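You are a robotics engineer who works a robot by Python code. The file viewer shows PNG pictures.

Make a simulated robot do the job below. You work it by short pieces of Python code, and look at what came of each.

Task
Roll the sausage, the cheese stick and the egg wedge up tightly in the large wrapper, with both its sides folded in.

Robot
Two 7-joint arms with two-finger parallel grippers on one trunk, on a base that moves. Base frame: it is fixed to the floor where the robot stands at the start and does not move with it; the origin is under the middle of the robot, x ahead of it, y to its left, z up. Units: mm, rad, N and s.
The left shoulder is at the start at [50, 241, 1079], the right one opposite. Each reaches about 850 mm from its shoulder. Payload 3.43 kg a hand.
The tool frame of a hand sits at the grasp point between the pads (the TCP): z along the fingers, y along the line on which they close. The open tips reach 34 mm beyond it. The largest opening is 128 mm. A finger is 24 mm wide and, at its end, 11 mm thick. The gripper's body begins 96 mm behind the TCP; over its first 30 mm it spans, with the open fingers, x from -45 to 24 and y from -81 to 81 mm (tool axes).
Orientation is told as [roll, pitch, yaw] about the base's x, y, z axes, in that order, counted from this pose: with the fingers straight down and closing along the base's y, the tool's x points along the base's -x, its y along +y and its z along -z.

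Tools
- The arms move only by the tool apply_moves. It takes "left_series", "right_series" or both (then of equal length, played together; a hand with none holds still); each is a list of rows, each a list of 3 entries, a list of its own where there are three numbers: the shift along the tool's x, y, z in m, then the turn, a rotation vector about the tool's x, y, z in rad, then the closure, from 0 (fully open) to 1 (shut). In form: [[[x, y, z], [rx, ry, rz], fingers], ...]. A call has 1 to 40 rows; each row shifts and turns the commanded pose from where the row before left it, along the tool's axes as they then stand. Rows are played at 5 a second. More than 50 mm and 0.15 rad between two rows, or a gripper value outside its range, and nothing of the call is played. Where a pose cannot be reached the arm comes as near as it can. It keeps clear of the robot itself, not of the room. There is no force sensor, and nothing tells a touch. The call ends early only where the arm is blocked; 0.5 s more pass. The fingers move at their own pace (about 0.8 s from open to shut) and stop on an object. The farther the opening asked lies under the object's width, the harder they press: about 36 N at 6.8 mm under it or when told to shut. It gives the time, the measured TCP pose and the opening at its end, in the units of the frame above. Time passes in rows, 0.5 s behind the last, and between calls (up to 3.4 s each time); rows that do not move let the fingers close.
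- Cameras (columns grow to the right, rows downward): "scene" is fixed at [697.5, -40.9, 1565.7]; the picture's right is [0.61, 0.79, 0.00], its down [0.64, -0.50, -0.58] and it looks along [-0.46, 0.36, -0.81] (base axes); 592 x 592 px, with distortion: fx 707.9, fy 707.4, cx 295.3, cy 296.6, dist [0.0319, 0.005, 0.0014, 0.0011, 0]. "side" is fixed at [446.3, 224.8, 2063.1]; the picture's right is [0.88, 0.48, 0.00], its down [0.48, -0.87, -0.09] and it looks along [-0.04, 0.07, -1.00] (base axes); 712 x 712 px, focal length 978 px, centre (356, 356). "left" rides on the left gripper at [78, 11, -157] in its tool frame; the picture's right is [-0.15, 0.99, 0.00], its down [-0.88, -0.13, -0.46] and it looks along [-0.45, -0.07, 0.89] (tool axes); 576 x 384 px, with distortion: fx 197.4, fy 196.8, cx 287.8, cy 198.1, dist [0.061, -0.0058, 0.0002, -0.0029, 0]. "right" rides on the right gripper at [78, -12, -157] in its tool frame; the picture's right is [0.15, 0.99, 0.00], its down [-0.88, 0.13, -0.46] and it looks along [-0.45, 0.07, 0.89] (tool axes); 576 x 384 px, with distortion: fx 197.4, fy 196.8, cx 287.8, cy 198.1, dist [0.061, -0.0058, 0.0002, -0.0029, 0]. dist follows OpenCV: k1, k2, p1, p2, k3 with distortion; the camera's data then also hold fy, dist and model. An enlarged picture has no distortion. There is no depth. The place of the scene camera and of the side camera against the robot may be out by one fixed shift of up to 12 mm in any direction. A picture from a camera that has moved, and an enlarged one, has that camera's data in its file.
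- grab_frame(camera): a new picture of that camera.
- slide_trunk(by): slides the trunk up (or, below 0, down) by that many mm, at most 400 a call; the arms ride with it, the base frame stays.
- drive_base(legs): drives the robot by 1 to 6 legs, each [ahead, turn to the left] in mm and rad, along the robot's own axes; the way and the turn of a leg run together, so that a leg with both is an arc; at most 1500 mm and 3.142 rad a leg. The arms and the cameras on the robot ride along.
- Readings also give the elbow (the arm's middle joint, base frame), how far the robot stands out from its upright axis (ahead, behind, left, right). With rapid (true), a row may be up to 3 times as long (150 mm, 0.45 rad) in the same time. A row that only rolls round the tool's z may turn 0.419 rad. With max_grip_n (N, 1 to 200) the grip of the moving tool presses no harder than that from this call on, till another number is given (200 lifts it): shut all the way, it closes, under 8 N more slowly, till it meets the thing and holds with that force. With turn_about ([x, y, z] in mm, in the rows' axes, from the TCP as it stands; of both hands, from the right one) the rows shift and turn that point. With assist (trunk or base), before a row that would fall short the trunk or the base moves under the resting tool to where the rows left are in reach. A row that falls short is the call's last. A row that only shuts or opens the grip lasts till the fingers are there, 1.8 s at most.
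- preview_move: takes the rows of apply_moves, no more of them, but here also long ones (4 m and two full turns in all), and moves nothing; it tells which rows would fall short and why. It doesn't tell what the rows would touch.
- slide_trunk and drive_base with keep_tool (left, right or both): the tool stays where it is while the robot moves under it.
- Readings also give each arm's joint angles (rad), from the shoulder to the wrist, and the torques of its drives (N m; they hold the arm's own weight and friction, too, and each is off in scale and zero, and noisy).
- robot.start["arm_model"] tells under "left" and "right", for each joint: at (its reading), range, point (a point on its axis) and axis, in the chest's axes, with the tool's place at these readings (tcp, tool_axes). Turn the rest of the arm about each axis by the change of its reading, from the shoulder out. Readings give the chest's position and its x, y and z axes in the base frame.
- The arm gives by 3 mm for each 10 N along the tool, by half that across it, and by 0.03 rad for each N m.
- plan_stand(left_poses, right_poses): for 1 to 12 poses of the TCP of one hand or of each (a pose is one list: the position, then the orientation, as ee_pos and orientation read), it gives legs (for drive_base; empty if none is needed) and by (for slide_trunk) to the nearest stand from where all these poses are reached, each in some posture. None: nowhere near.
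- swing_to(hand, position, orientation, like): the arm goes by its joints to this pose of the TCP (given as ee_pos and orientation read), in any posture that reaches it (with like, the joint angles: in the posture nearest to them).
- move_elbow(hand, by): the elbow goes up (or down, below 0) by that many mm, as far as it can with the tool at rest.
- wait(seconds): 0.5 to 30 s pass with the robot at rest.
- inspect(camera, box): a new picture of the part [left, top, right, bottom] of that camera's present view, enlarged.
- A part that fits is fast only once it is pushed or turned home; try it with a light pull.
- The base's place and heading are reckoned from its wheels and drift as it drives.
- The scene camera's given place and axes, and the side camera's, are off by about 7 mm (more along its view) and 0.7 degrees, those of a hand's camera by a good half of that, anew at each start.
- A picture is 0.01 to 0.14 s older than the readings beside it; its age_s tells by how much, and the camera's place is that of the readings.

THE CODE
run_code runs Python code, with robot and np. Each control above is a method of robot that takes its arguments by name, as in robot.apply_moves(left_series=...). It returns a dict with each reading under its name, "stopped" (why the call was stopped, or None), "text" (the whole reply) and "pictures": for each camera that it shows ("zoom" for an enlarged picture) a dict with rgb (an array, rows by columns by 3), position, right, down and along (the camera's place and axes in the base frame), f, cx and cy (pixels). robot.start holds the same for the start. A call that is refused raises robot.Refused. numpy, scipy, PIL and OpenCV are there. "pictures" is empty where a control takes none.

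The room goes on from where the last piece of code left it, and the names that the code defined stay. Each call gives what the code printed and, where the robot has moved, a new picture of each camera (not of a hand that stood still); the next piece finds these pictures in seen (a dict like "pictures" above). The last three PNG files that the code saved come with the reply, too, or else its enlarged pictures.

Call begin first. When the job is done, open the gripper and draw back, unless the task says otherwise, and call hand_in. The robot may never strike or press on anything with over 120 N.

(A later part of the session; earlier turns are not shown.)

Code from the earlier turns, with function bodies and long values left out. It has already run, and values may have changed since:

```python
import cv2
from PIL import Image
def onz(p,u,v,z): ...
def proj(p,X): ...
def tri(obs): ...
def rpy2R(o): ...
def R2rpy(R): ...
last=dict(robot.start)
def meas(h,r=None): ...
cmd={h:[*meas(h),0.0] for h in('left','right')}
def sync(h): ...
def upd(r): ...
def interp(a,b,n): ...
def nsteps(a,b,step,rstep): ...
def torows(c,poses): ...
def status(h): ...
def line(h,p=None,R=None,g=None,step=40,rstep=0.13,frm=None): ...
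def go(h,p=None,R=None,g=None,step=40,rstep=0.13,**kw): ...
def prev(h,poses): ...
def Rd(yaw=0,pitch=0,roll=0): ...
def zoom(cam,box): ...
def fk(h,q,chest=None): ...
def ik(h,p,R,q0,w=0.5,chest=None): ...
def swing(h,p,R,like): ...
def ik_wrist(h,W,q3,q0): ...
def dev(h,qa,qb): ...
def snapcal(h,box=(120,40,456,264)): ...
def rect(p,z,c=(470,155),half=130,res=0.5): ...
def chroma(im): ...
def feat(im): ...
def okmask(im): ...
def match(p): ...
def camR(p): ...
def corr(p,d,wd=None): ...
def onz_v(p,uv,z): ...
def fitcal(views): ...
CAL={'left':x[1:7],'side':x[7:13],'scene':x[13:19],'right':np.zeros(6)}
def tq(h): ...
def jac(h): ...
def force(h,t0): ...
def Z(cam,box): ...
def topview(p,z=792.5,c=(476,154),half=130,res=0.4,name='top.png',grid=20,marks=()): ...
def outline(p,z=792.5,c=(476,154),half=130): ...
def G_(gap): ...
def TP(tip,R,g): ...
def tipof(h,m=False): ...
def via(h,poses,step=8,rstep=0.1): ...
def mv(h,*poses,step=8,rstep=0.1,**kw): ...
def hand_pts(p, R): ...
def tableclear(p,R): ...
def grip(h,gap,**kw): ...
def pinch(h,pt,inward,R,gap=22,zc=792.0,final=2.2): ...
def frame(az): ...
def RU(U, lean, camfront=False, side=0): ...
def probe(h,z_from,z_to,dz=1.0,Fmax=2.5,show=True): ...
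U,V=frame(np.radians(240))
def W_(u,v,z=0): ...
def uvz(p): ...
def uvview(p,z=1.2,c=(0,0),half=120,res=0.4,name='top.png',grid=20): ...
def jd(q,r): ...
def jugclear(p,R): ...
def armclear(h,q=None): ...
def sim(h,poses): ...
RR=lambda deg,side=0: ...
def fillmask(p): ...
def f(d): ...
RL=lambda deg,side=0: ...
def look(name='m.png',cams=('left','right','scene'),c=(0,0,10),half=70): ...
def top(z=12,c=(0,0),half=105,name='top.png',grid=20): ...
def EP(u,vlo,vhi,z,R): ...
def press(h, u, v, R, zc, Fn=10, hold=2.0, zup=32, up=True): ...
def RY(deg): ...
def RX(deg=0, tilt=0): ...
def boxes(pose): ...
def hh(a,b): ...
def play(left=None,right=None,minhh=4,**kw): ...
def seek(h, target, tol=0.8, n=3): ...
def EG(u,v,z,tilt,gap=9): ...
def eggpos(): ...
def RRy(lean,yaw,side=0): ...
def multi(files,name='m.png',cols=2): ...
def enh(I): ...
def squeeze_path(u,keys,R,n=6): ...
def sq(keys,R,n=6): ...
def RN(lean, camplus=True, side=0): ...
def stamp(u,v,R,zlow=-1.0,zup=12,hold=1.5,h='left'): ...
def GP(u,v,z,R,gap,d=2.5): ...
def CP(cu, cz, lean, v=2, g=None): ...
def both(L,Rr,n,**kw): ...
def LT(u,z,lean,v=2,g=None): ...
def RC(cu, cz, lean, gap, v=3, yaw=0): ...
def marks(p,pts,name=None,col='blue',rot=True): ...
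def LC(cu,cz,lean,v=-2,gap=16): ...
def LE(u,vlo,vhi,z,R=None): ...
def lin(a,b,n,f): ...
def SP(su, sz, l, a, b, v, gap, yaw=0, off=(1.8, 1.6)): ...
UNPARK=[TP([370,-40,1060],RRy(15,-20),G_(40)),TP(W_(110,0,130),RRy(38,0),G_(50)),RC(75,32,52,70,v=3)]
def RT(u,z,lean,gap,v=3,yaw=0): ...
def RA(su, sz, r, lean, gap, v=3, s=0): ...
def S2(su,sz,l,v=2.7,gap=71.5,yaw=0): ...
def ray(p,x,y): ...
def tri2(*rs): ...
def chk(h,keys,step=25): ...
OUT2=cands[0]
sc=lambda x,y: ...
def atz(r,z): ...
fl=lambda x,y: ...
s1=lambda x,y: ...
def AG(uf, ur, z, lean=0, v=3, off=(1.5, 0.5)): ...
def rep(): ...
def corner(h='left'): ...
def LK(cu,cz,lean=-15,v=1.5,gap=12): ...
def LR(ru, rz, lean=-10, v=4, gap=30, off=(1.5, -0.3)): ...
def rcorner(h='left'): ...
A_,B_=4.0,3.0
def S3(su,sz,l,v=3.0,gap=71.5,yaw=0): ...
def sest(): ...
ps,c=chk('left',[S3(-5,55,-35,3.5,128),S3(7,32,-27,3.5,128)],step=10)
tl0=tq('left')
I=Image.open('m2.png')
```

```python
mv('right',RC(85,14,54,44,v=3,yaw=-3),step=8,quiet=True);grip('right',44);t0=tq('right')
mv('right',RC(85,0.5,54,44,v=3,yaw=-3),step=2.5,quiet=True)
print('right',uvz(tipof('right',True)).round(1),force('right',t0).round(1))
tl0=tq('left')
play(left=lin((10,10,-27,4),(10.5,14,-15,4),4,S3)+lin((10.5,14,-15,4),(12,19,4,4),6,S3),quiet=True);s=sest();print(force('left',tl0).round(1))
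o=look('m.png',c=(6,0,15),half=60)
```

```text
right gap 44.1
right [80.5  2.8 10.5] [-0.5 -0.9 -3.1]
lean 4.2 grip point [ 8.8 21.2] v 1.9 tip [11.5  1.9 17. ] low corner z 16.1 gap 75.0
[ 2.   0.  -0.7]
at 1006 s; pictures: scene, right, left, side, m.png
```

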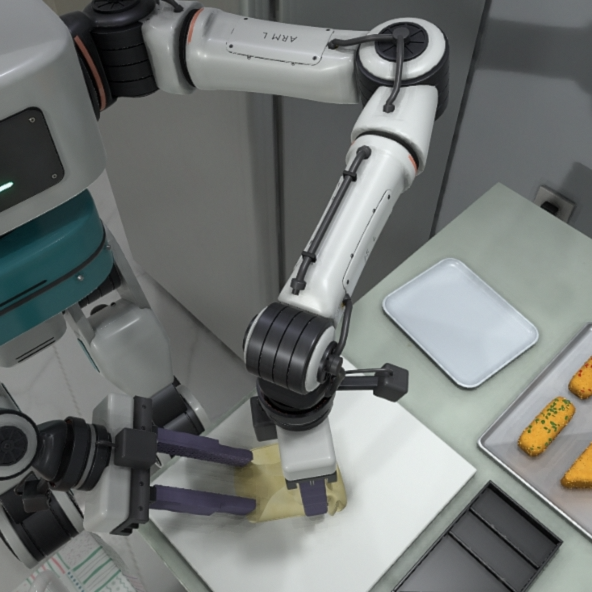

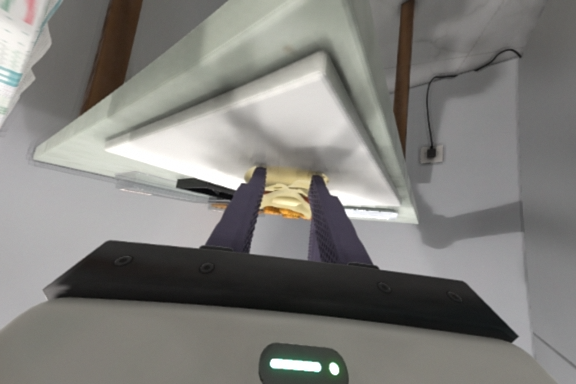

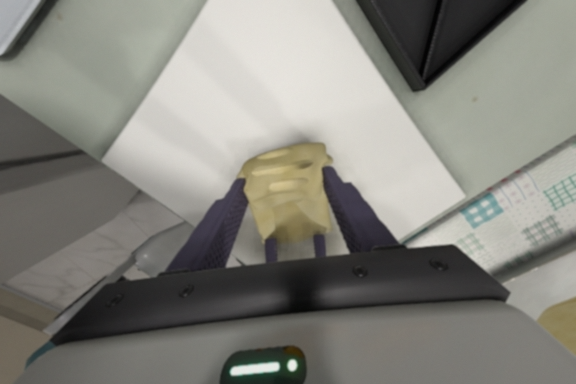

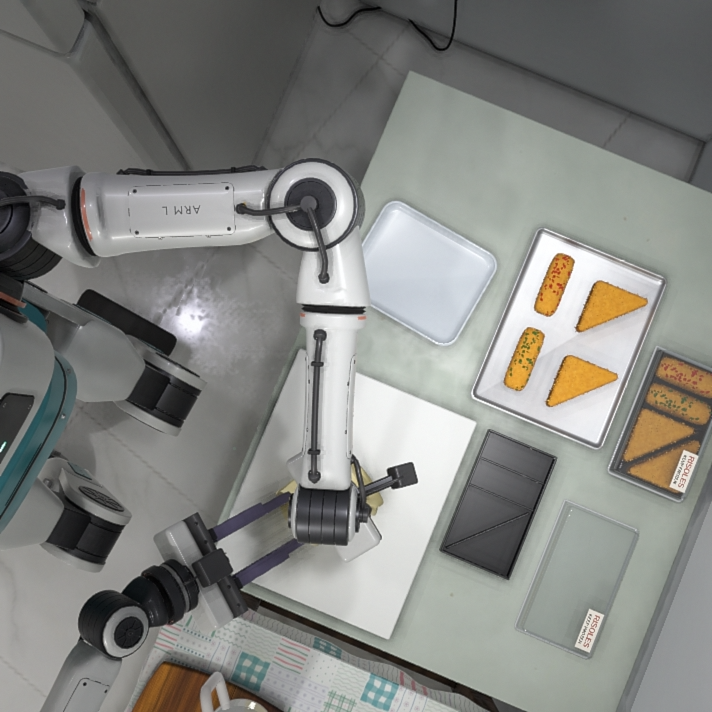

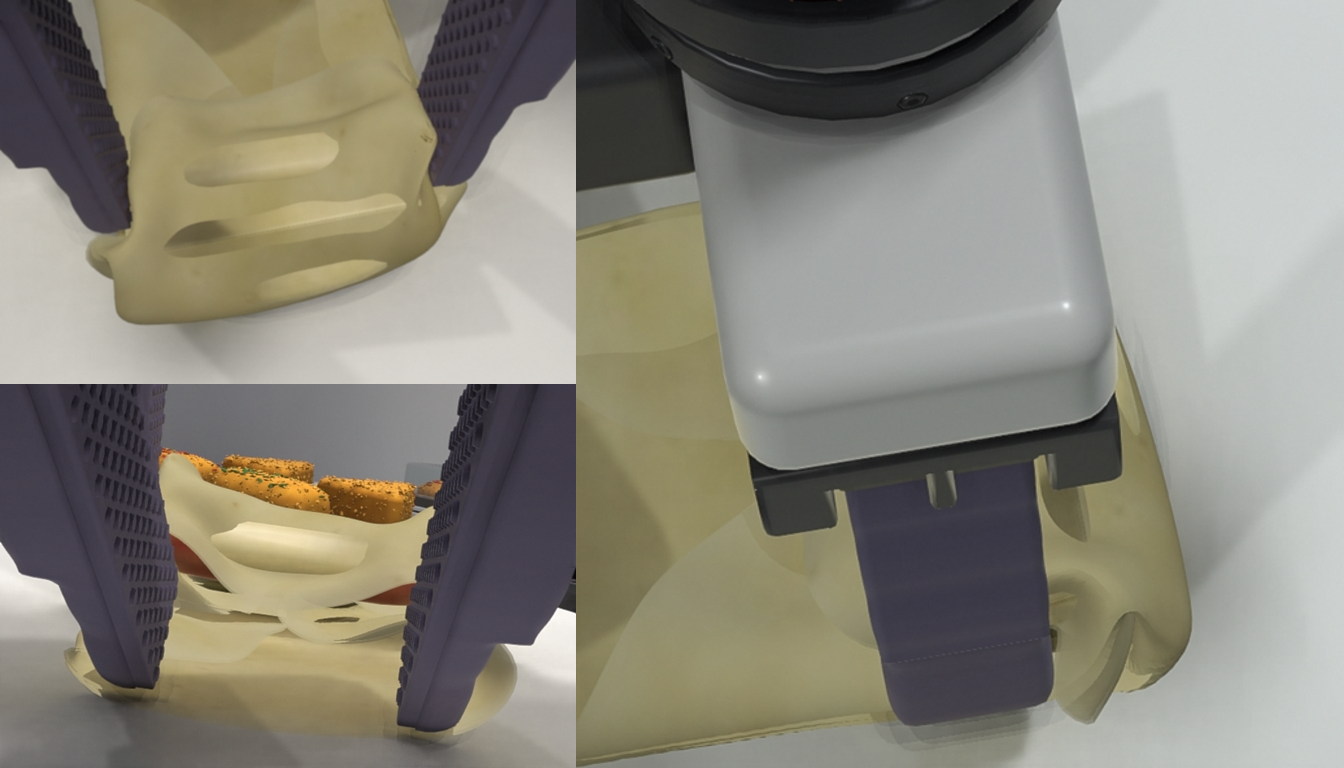

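```python
mv('right',RC(88,10,54,44,v=3,yaw=-3),step=4,quiet=True);grip('right',100)
o2=look('m2.png',cams=('right',),c=(12,2,16),half=44)
I=Image.open('m2.png');I.resize((1344,896),Image.BICUBIC).save('m2.png')
```

```text
right gap 99.9
at 1009 s; pictures: scene, right, side, m2.png
```

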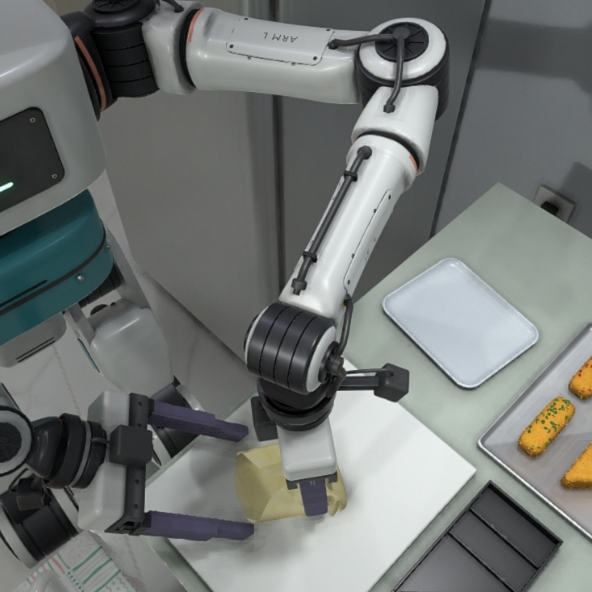

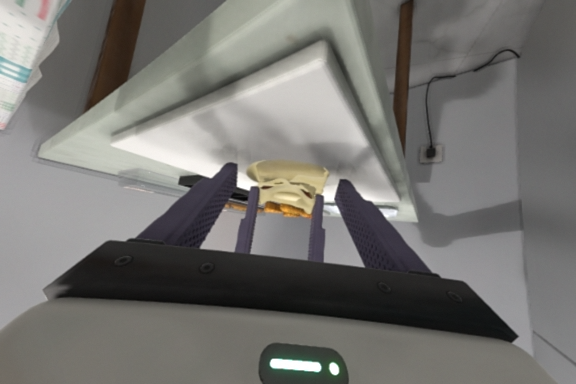

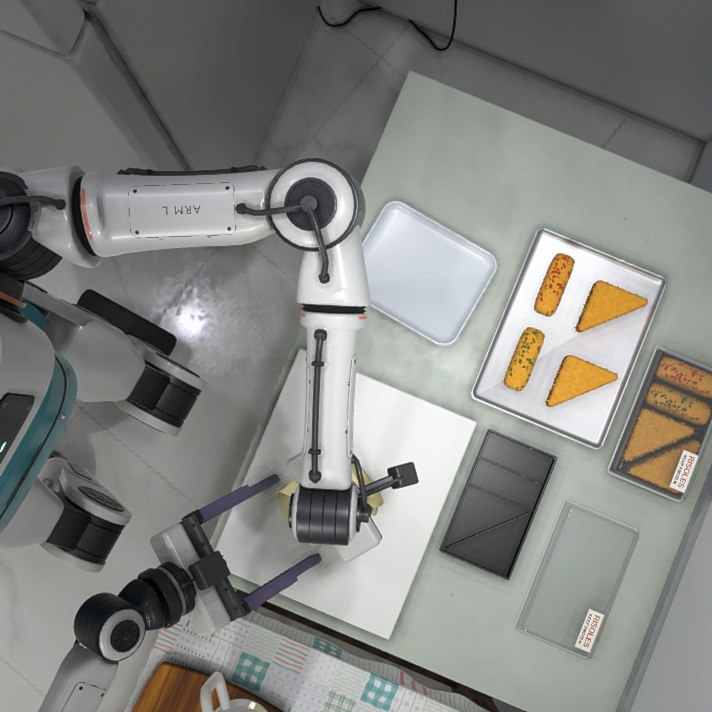

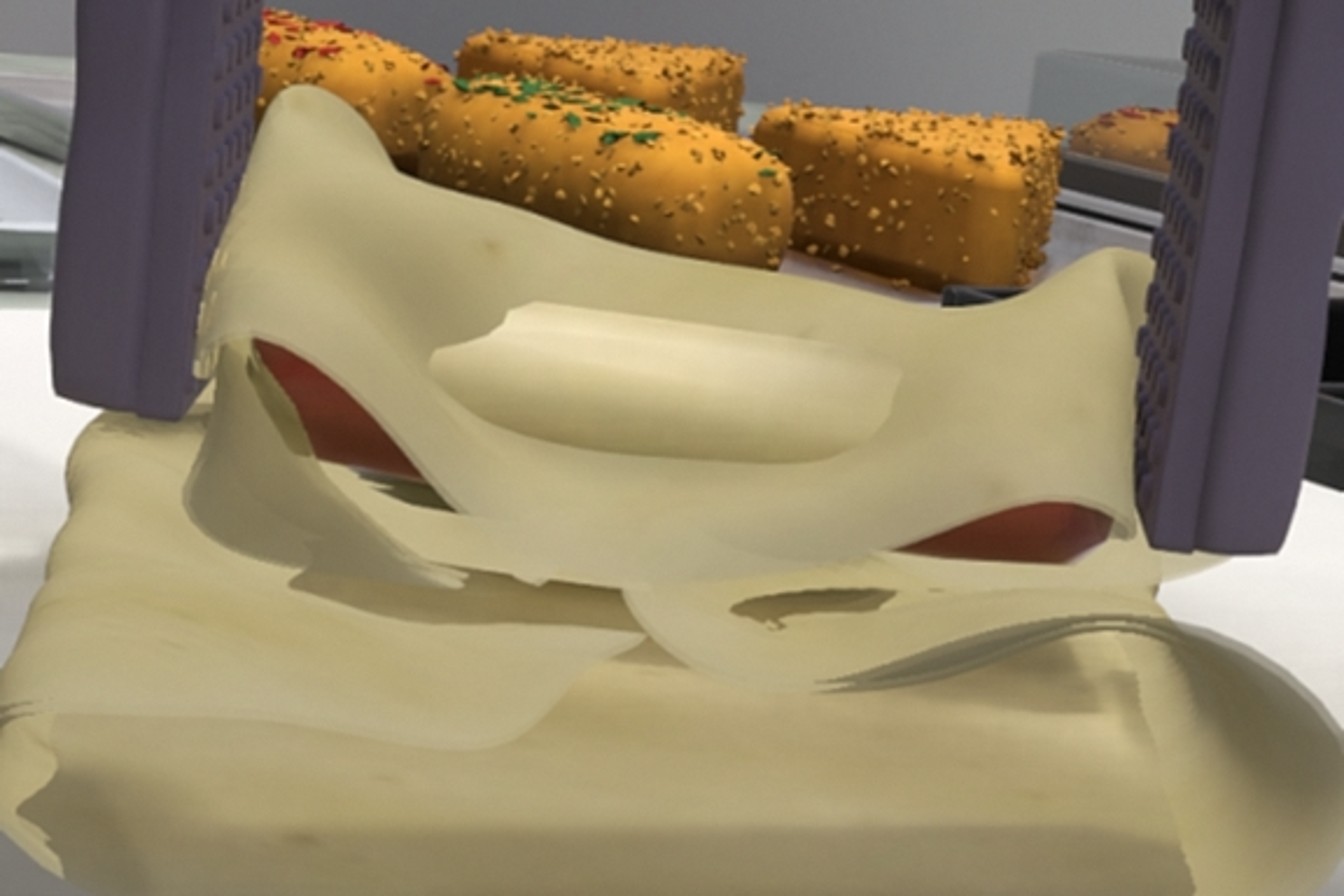

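```python
ps,c=chk('right',[RC(135,36,53,70,v=-5,yaw=-18)]+OUT2,step=22);print(len(ps),c)
if c[1]>8 and c[2]>15:
    print(prev('right',ps)[:150]);play(right=ps,quiet=True)
    tl0=tq('left')
    ps=lin((12,19,4,4),(14.5,20.5,30,4),7,S3)+lin((14.5,20.5,30,4),(18,19.5,53,4),7,S3);print(prev('left',ps)[:150])
    play(left=ps,quiet=True);s=sest()
    o=look('m.png',cams=('left','scene'),c=(12,0,15),half=60)
    t=top(z=20,c=(25,0),half=75,grid=10)
```

```text
26 (85, 19, 30, 47)
every row is in reach
every row is in reach
lean 53.2 grip point [14.9 20.1] v 3.1 tip [13.5  3.1 15.3] low corner z 5.7 gap 75.1
at 1018 s; pictures: scene, right, left, side, m.png, top.png
```

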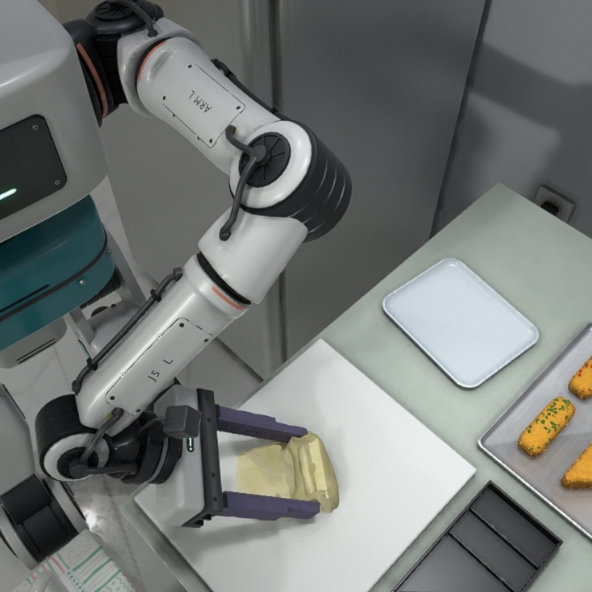

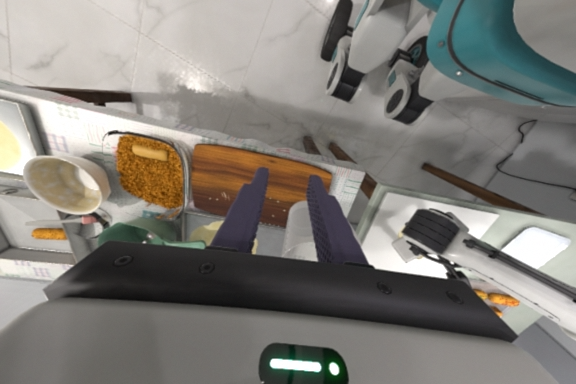

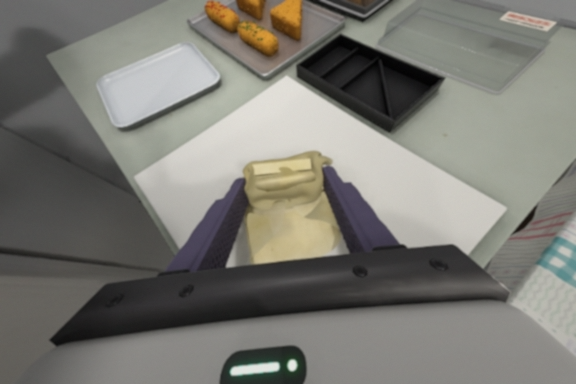

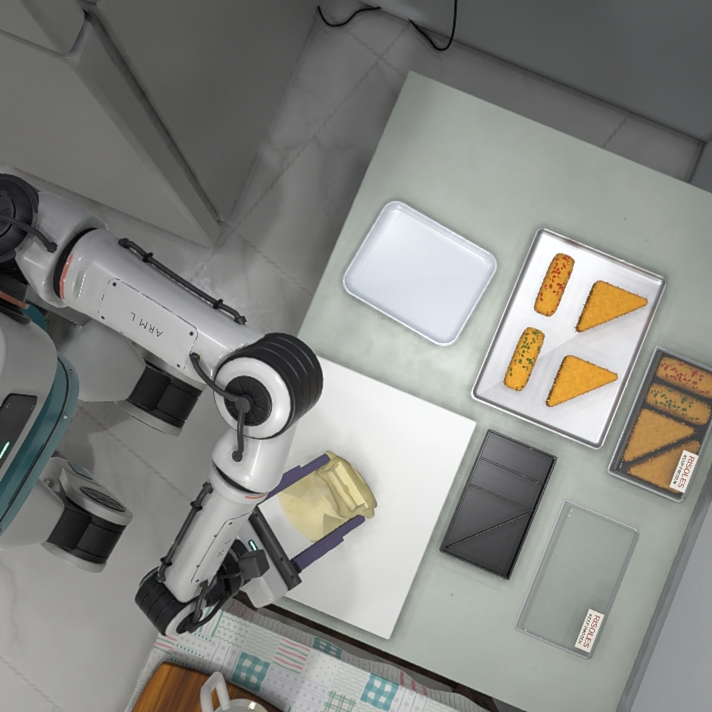

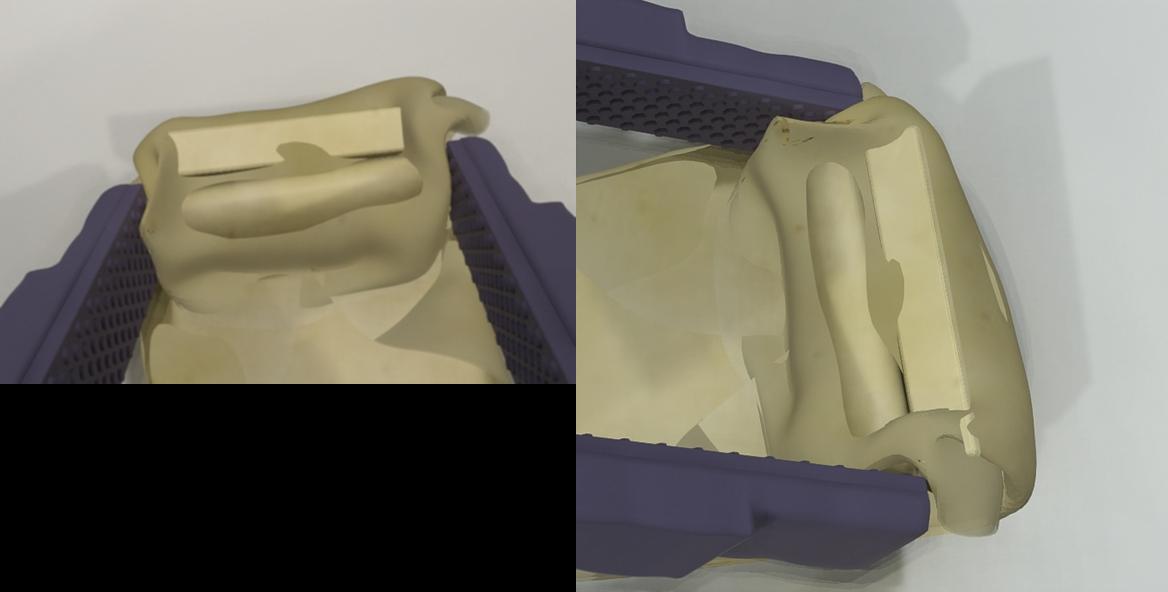

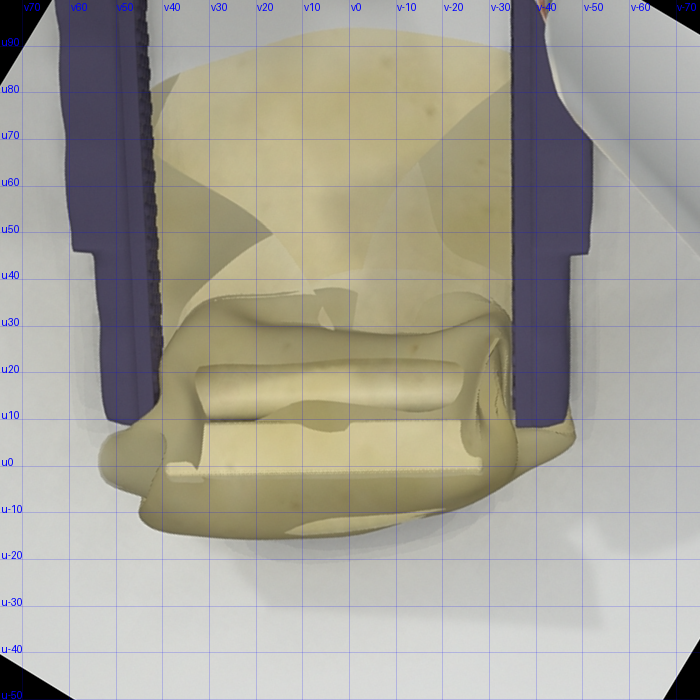

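```python
play(left=lin((18,19.5,53,4),(22,17.5,53,4),4,S3),quiet=True);s=sest()
upd(robot.wait(seconds=3))
play(left=lin((22,17.5,53,4,77),(22,19,53,4,95),5,S3)+lin((22,19,53,4,95),(24,22,53,4,128),5,S3),quiet=True)
play(left=lin((24,22,53,4,128),(50,60,50,4,128),6,S3),quiet=True)
o=look('m.png',cams=('left','scene'),c=(12,0,15),half=66)
t=top(z=20,c=(25,0),half=75,grid=10)
```

```text
lean 53.2 grip point [20.  19.7] v 2.7 tip [18.6  2.7 14.9] low corner z 5.3 gap 75.1
at 1026 s; pictures: scene, left, side, m.png, top.png
```

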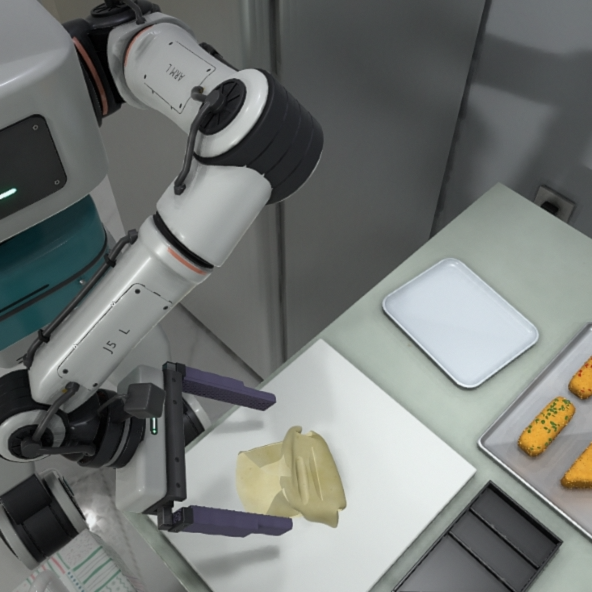

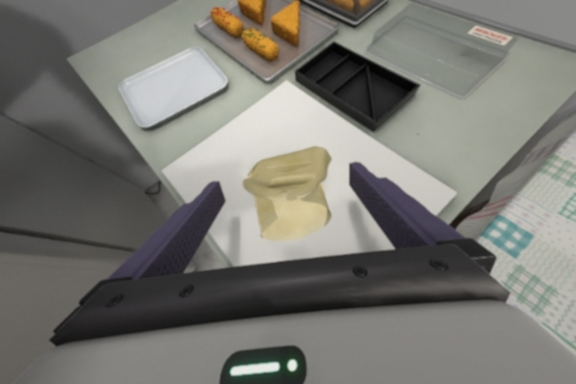

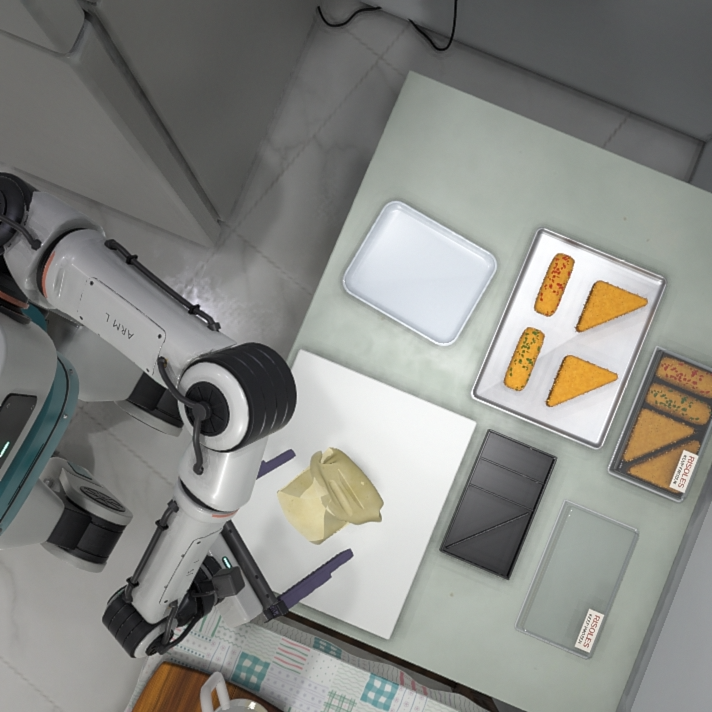

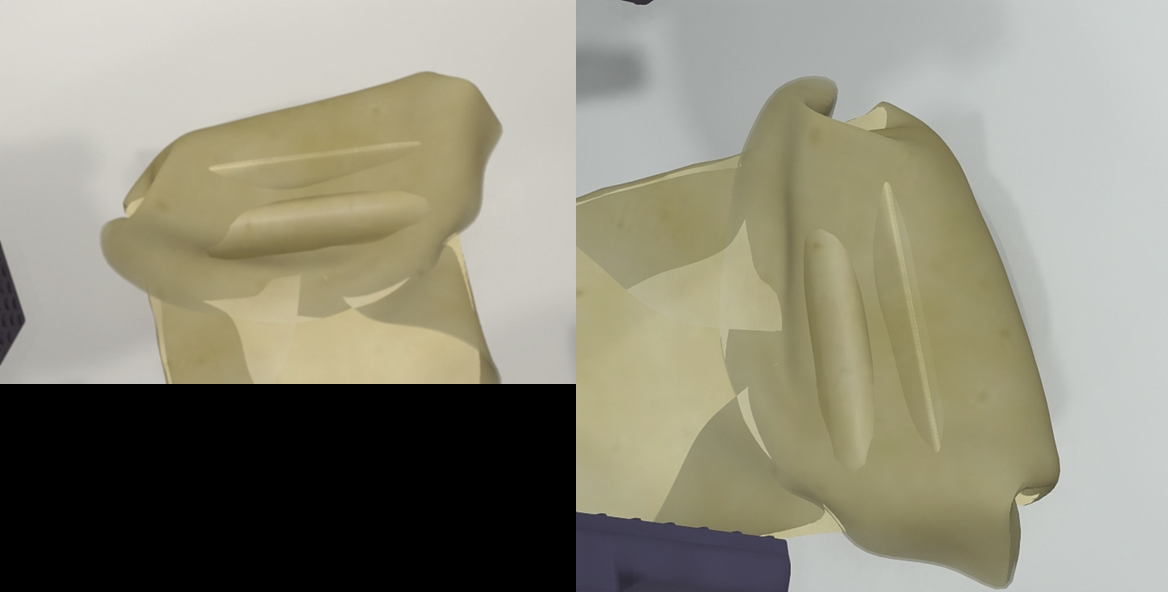

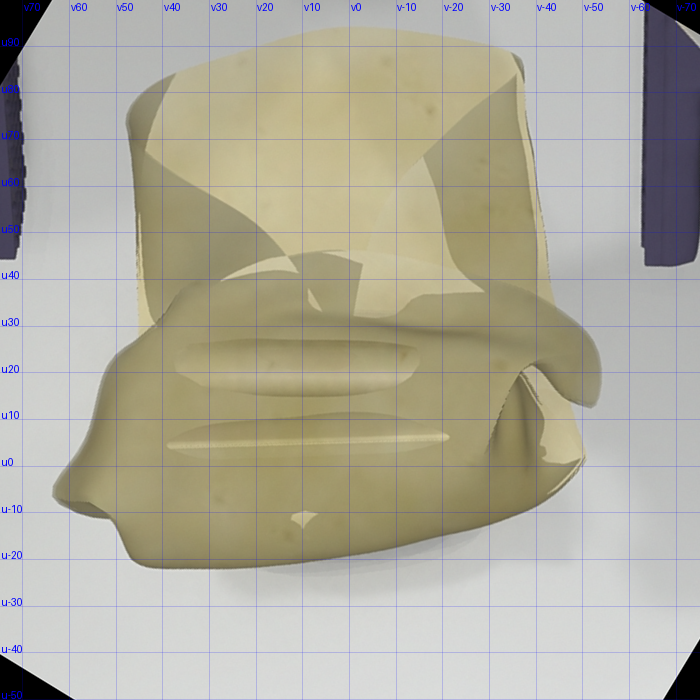

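```python
def VIEW(az,dist,z=40,l=52,c=(5,3),gap=128):
    # look toward the bundle; az: direction of view in the u-v plane, 0 = along +U, 90 = along +V
    a=np.radians(az);d=np.cos(a)*U+np.sin(a)*V;l=np.radians(l);k=np.array([0,0,1.])
    zt=np.sin(l)*d-np.cos(l)*k;xt=-np.cos(l)*d-np.sin(l)*k
    return TP(W_(c[0],c[1],z)-dist*d,np.stack([xt,np.cross(zt,xt),zt],1),G_(gap))
mid=[S3(30,110,10,4,128),S3(-20,100,-35,4,128)]
for az in (90,75,60):
    keys=mid+[VIEW(az*0.5,70,85,45),VIEW(az,85,40)]
    ps=via('left',keys,step=25,rstep=0.14);print('A',az,len(ps),sim('left',ps)[1:],min(round(tableclear(p[0],p[1])) for p in ps))
for az in (-90,-75,-60,-45):
    keys=mid+[VIEW(az*0.5,70,85,45),VIEW(az,85,45)]
    ps=via('left',keys,step=25,rstep=0.14);print('B',az,len(ps),sim('left',ps)[1:],min(round(tableclear(p[0],p[1])) for p in ps))
```

```text
A 90 23 (array([ 2.13,  1.66, -2.55,  2.49,  0.7 , -0.53,  0.67]), 26.1, array([  46.,  550., 1058.])) 65
A 75 21 (array([ 1.45,  1.69, -1.81,  2.36,  1.47, -0.41, -0.19]), 0.0, array([  34.,  551., 1078.])) 65
A 60 19 (array([ 1.44,  1.58, -1.73,  2.08,  2.18, -0.62, -1.  ]), 0.0, array([  66.,  551., 1076.])) 65
B -90 23 (array([ 1.67, -0.1 , -2.2 ,  0.61,  2.18, -1.99, -2.98]), 117.7, array([ 357.,  195., 1101.])) 70
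B -75 21 (array([ 1.67, -0.08, -2.45,  0.45,  2.51, -1.99, -2.98]), 114.5, array([ 359.,  204., 1097.])) 70
B -60 19 (array([ 1.65,  0.01, -2.55,  0.38,  2.71, -1.99, -2.9 ]), 109.3, array([ 361.,  232., 1090.])) 70
B -45 18 (array([ 1.64,  0.11, -2.54,  0.36,  2.84, -1.99, -2.72]), 95.5, array([ 361.,  264., 1084.])) 70
at 1026 s; pictures: none, as the robot has not moved
```

```python
keys=mid+[VIEW(38,70,85,45),VIEW(76,85,40)]
ps=via('left',keys,step=25,rstep=0.14);tx=prev('left',ps);print(tx[:300])
if tx.startswith('every'):
    play(left=ps,quiet=True)
    o2=look('m2.png',cams=('left',),c=(5,-42,15),half=36)
    I=Image.open('m2.png');I.resize((1344,896),Image.BICUBIC).save('m2.png')
```

```text
every row is in reach
PROBLEM stopped in row 21 (left hand): the arm was blocked; the commanded pose is now the measured one t: 1031.0
left_ee_pos: [418.0, 251.4, 866.6]
left_orientation: [0.03, -0.868, -0.996]
left_finger_gap: 127.8
left_joint angles: [1.426, 1.593, -1.663, 2.194, 1.909, -0.592, -0.656]
left_joint torques: [4.47, 4.47, 7.13, 0.89, 0.38, 0.53, 0.01]
left_elbow: [64.8, 548.8, 1077.3]
right_ee_pos: [319.7, -291.6, 1093.4]
right_orientation: [0.0, 0.002, 0.173]
right_finger_gap: 39.6
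right_joint angles: [2.347, 1.103, -1.613, 1.979, -0.951, 2.007, -2.307]
right_joint torques: [5.6, -4.31, 3.99, -1.86, -0.21, 0.23, 0.0]
right_elbow: [164.8, -509.3, 1195.1]
left joints allow a turn about the tool's z of: [2.269, -3.665]
trunk travel left (down, up): [-255.0, 146.0]
robot x, y, heading: [2.2, -0.0, 0.002]
stands out: [500.0, 280.0, 613.0, 572.0]
chest position: [2.1, 0.7, 1083.9]
chest axes: [[1.0, -0.0002, -0.0013], [0.0002, 1.0, -0.0001], [0.0013, 0.0001, 1.0]]
stopped in row 21 (left hand): the arm was blocked; the commanded pose is now the measured one
left pos [418.  251.4 866.6] rpy [ 0.03  -0.868 -0.996] gap 127.8 err [21.7  6.8 14.4] [ 0.043  0.011 -0.205]
Traceback (most recent call last):
  File "code216", line 4, in <module>
    play(left=ps,quiet=True)
    ~~~~^^^^^^^^^^^^^^^^^^^^
  File "code79", line 23, in play
    return _play3(left=left,right=right,**kw)
  File "code30", line 21, in play
    return _play2(left=left,right=right,**kw)
  File "code7", line 40, in play
    raise RuntimeError('stopped')
RuntimeError: stopped
at 1031 s; pictures: scene, left, side
```

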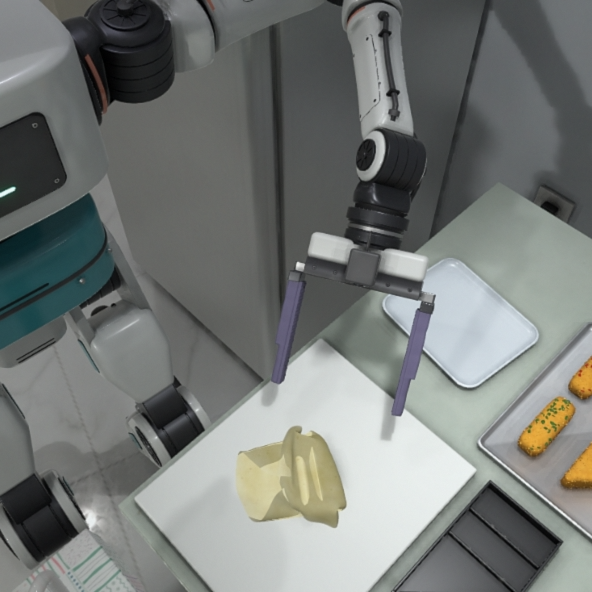

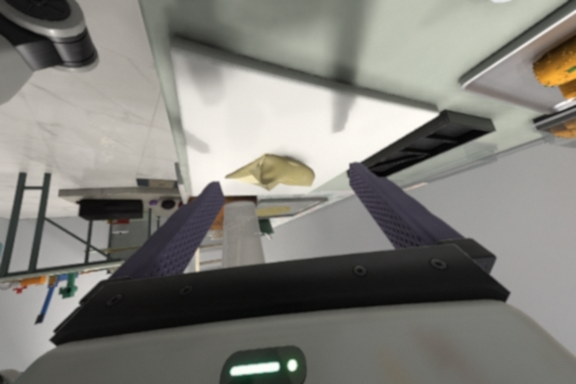

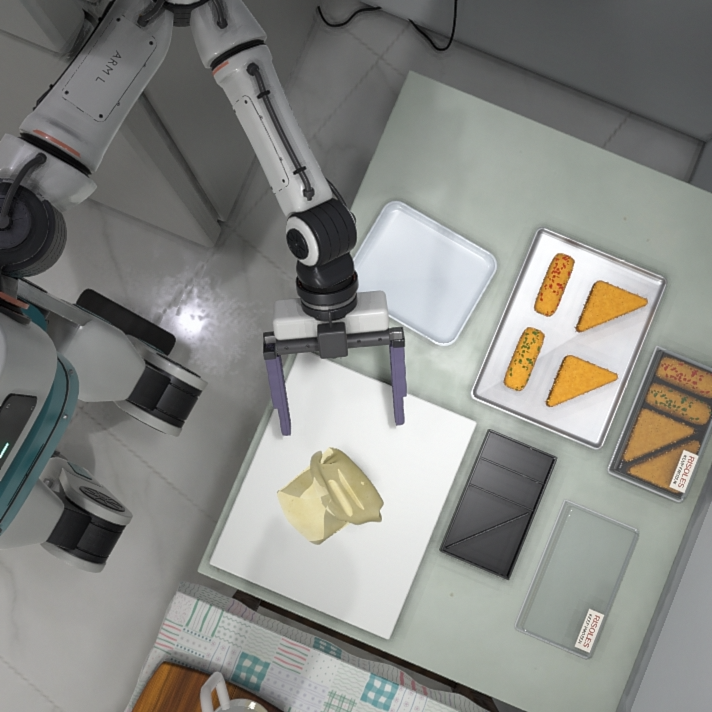

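```python
fs=corr(upd(robot.grab_frame(camera='side'))['pictures']['side'],CAL['side']);fc=corr(upd(robot.grab_frame(camera='scene'))['pictures']['scene'],CAL['scene'])
def rayd(p,x,y):
    K=np.array([[p['f'],0,p['cx']],[0,p.get('fy',p['f']),p['cy']],[0,0,1]])
    n=cv2.undistortPoints(np.array([[[x,y]]],float),K,np.array(p.get('dist',np.zeros(5)),float))[0,0]
    d=np.array(p['along'])+np.array(p['right'])*n[0]+np.array(p['down'])*n[1];return np.array(p['position']),d/np.linalg.norm(d)
def floor(p,x,y,z=0):
    o_,d=rayd(p,x,y);return (o_+d*(z-o_[2])/d[2]).round(0)
print('side floor pts',[floor(fs,*q) for q in [(220,245),(222,215),(100,170),(0,10),(230,150)]])
print('scene floor pts',[floor(fc,*q) for q in [(272,385),(285,365),(150,280),(200,335)]])
Image.fromarray(fs['rgb']).crop((0,0,356,356)).resize((890,890),Image.BICUBIC).save('s.png')
Image.fromarray(fc['rgb']).crop((100,0,560,400)).resize((1035,900),Image.BICUBIC).save('c.png')
print(last['left_joint torques'],last['left_joint angles'],last['left_elbow'])
```

```text
side floor pts [array([  9., 442.,   0.]), array([-20., 500.,   0.]), array([-297.,  460.,    0.]), array([-664.,  662.,    0.]), array([-74., 632.,   0.])]
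scene floor pts [array([ -3., 441.,   0.]), array([-28., 502.,   0.]), array([-473.,  375.,    0.]), array([-237.,  383.,    0.])]
[4.47, 4.47, 7.13, 0.89, 0.38, 0.53, 0.01] [1.426, 1.593, -1.663, 2.194, 1.909, -0.592, -0.656] [64.8, 548.8, 1077.3]
at 1031 s; pictures: s.png, c.png
```

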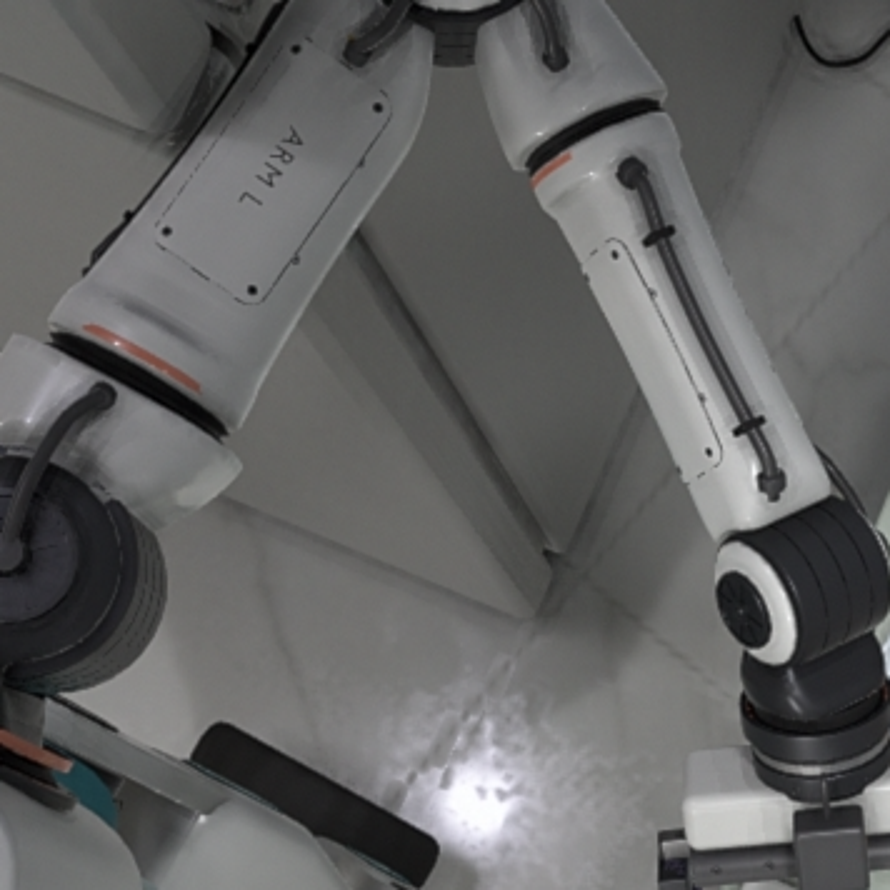

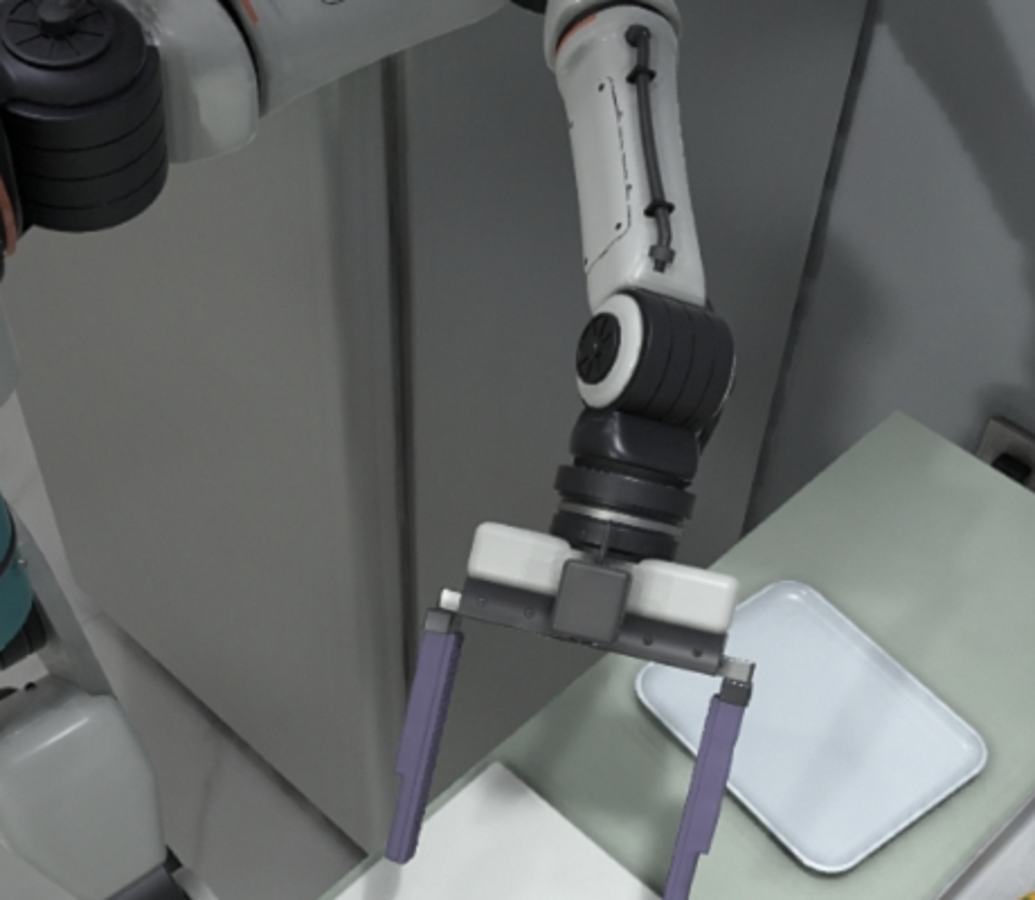

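```python
print(cmd['left'][0].round(1),np.round(meas('left')[0],1))
o2=look('m2.png',cams=('left',),c=(5,-42,15),half=36)
I=Image.open('m2.png');I.resize((1344,896),Image.BICUBIC).save('m2.png')
def elbows(h,poses):
    q=np.array(last[h+'_joint angles']);E=[]
    for p,R,_ in poses:
        q,e,el=ik(h,p,R,q);E.append(el)
    return np.array(E)
back=via('left',[VIEW(38,70,85,45),S3(-20,100,-35,4,128)],step=14,rstep=0.08)
print(len(back),elbows('left',back)[::2].round(0).tolist());print(prev('left',back)[:200])
```

```text
[418.  251.4 866.6] [418.  251.4 866.6]
15 [[76.0, 552.0, 1079.0], [107.0, 548.0, 1078.0], [142.0, 539.0, 1078.0], [176.0, 527.0, 1079.0], [207.0, 511.0, 1082.0], [237.0, 491.0, 1085.0], [265.0, 468.0, 1090.0], [291.0, 441.0, 1096.0]]
every row is in reach
at 1031 s; pictures: scene, side, m2.png
```

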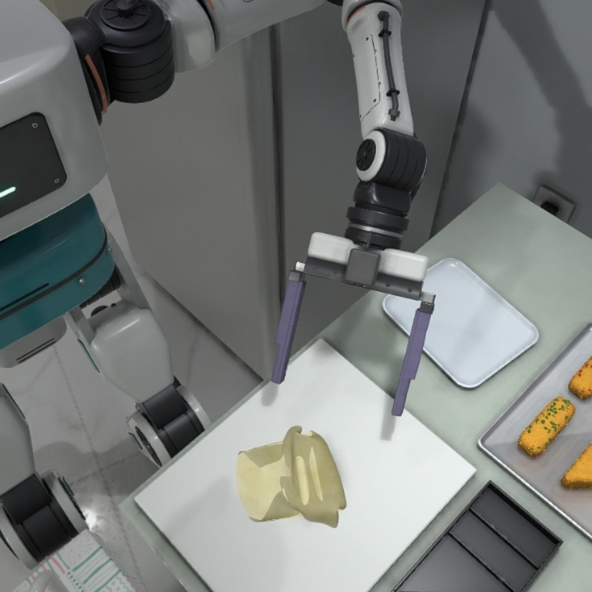

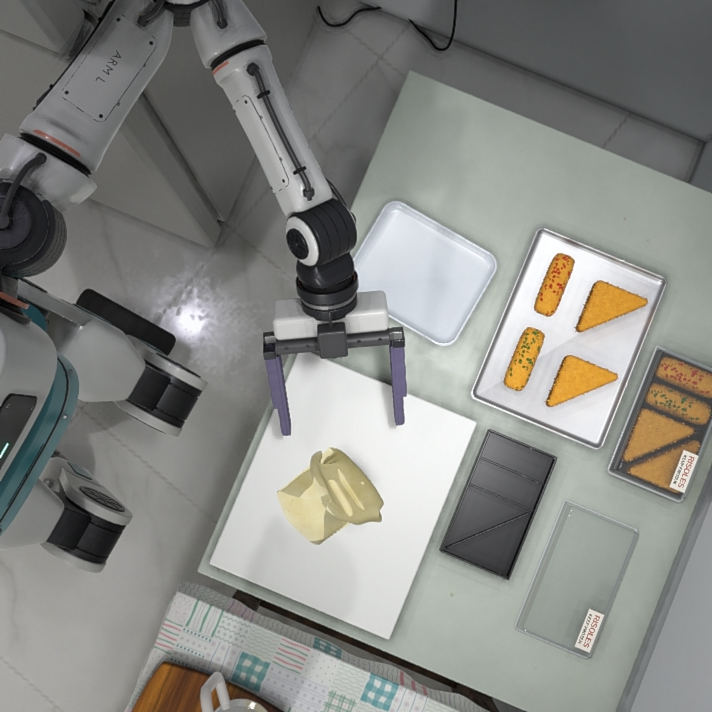

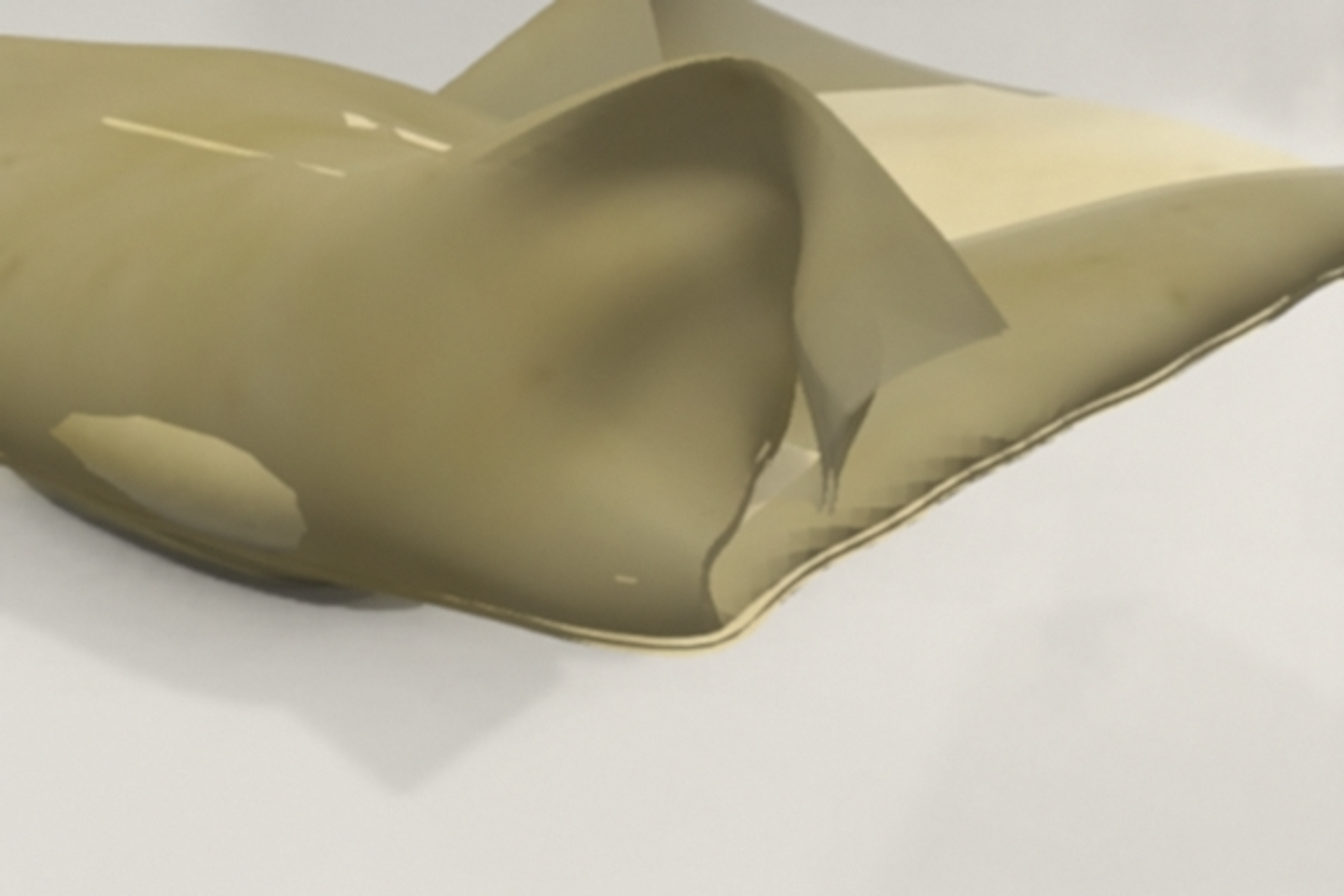

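```python
play(left=back,quiet=True);print(last['left_elbow'],last['left_joint torques'])
_play4=play
def play(left=None,right=None,**kw):
    if left:
        E=elbows('left',left[::2]+left[-1:])
        if ((E[:,1]>340)&(E[:,0]<150)).any(): raise RuntimeError('left elbow near the cabinet '+str(E[:,0].min()))
    return _play4(left=left,right=right,**kw)
mv('left',S3(-70,110,-35,-30,128),step=15,quiet=True)
start=UNPARK[:2]
for az,l,dist,z in [(135,52,80,40),(120,52,80,40),(110,48,80,40),(100,45,85,45),(-135,45,80,45),(-120,40,85,45),(-105,35,90,40),(-95,30,100,35)]:
    keys=start+[VIEW(az,dist,z+30,l),VIEW(az,dist,z,l)]
    ps,c=chk('right',keys);E=elbows('right',ps);s_=sim('right',ps)
    print(az,len(ps),c,s_[1],s_[2],'elbow',E[-1].round(0),'wrist',(ps[-1][0]-230*ps[-1][1][:,2]).round(0))
```

```text
[292.8, 437.9, 1090.0] [11.25, 0.62, 7.39, 0.6, 0.58, 0.02, 0.07]
135 29 (78, 68, 64, 65) [ 1.59 -0.22 -1.87  1.96 -2.51  1.67 -1.12] 0.0 elbow [ 346. -152. 1087.] wrist [199.  92. 994.]
120 31 (59, 41, 65, 65) [ 1.23 -0.38 -1.69  1.68 -2.74  1.99 -1.29] 1.8 elbow [ 312. -107.  989.] wrist [189. 167. 994.]
110 33 (59, 22, 65, 79) [ 1.23 -0.38 -1.61  1.6  -2.67  1.99 -1.23] 33.9 elbow [ 312. -107.  990.] wrist [ 205.  215. 1008.]
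100 35 (59, 5, 65, 94) [ 1.29 -0.38 -1.57  1.55 -2.52  1.99 -1.1 ] 66.4 elbow [ 318. -107. 1007.] wrist [ 221.  260. 1023.]
-135 28 (1, 89, -22, 94) [ 1.97  0.05 -2.55  1.23 -2.84 -0.87 -1.81] 1.5 elbow [ 341. -244. 1189.] wrist [ 546.  -91. 1023.]
-120 31 (20, 76, -13, 111) [ 1.87 -0.05 -2.55  0.94 -2.84 -1.12 -1.93] 51.0 elbow [ 349. -213. 1158.] wrist [ 604.  -54. 1039.]
-105 34 (34, 65, 1, 122) [ 1.81 -0.13 -2.55  0.77 -2.84 -1.25 -2.08] 103.4 elbow [ 350. -190. 1142.] wrist [ 647.   -4. 1048.]
-95 35 (46, 63, 11, 131) [ 1.84 -0.15 -2.55  0.78 -2.84 -1.23 -2.2 ] 144.0 elbow [ 347. -183. 1148.] wrist [ 667.   34. 1055.]
at 1036 s; pictures: scene, left, side
```

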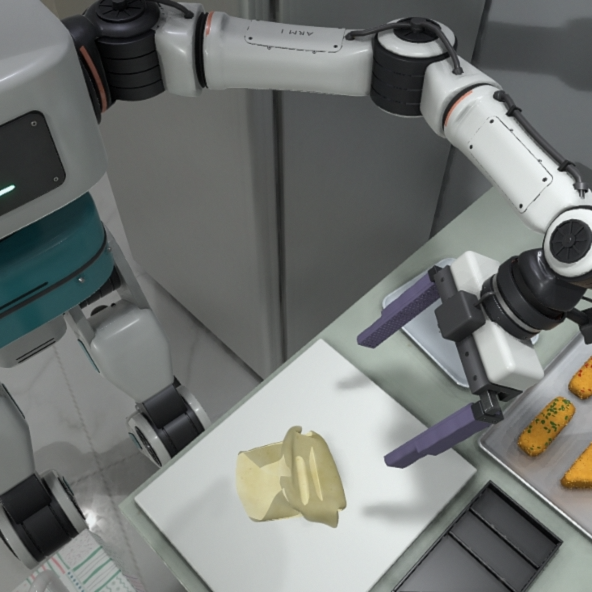

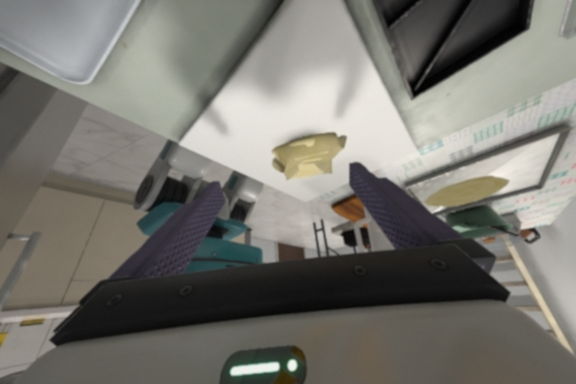

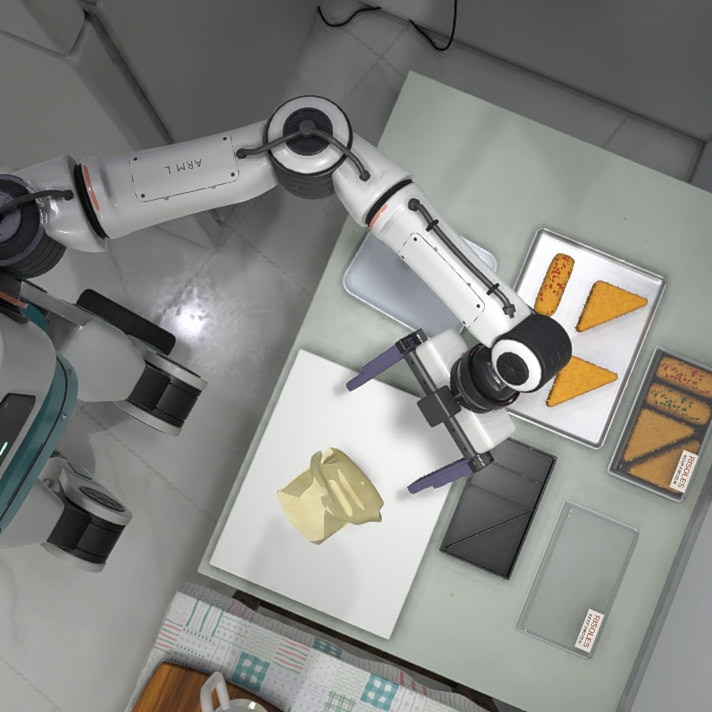

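```python
A_,B_=4.5,0.0
def S3(su,sz,l,v=5.5,gap=66,yaw=0): return SP(su,sz,l,A_,B_,v,gap,yaw,off=(2.2,-0.8))
ps,c=chk('left',[S3(-25,60,-48,4,128),S3(-12,38,-50,4,128)],step=12);print(c[1:]);play(left=ps,quiet=True)
o=look('m.png',cams=('left','scene'),c=(8,0,15),half=66)
t=top(z=24,c=(20,0),half=75,grid=10)
pS=o['scene'];pL=o['left']
```

```text
(473, 266, 66)
at 1039 s; pictures: scene, left, side, m.png, top.png
```

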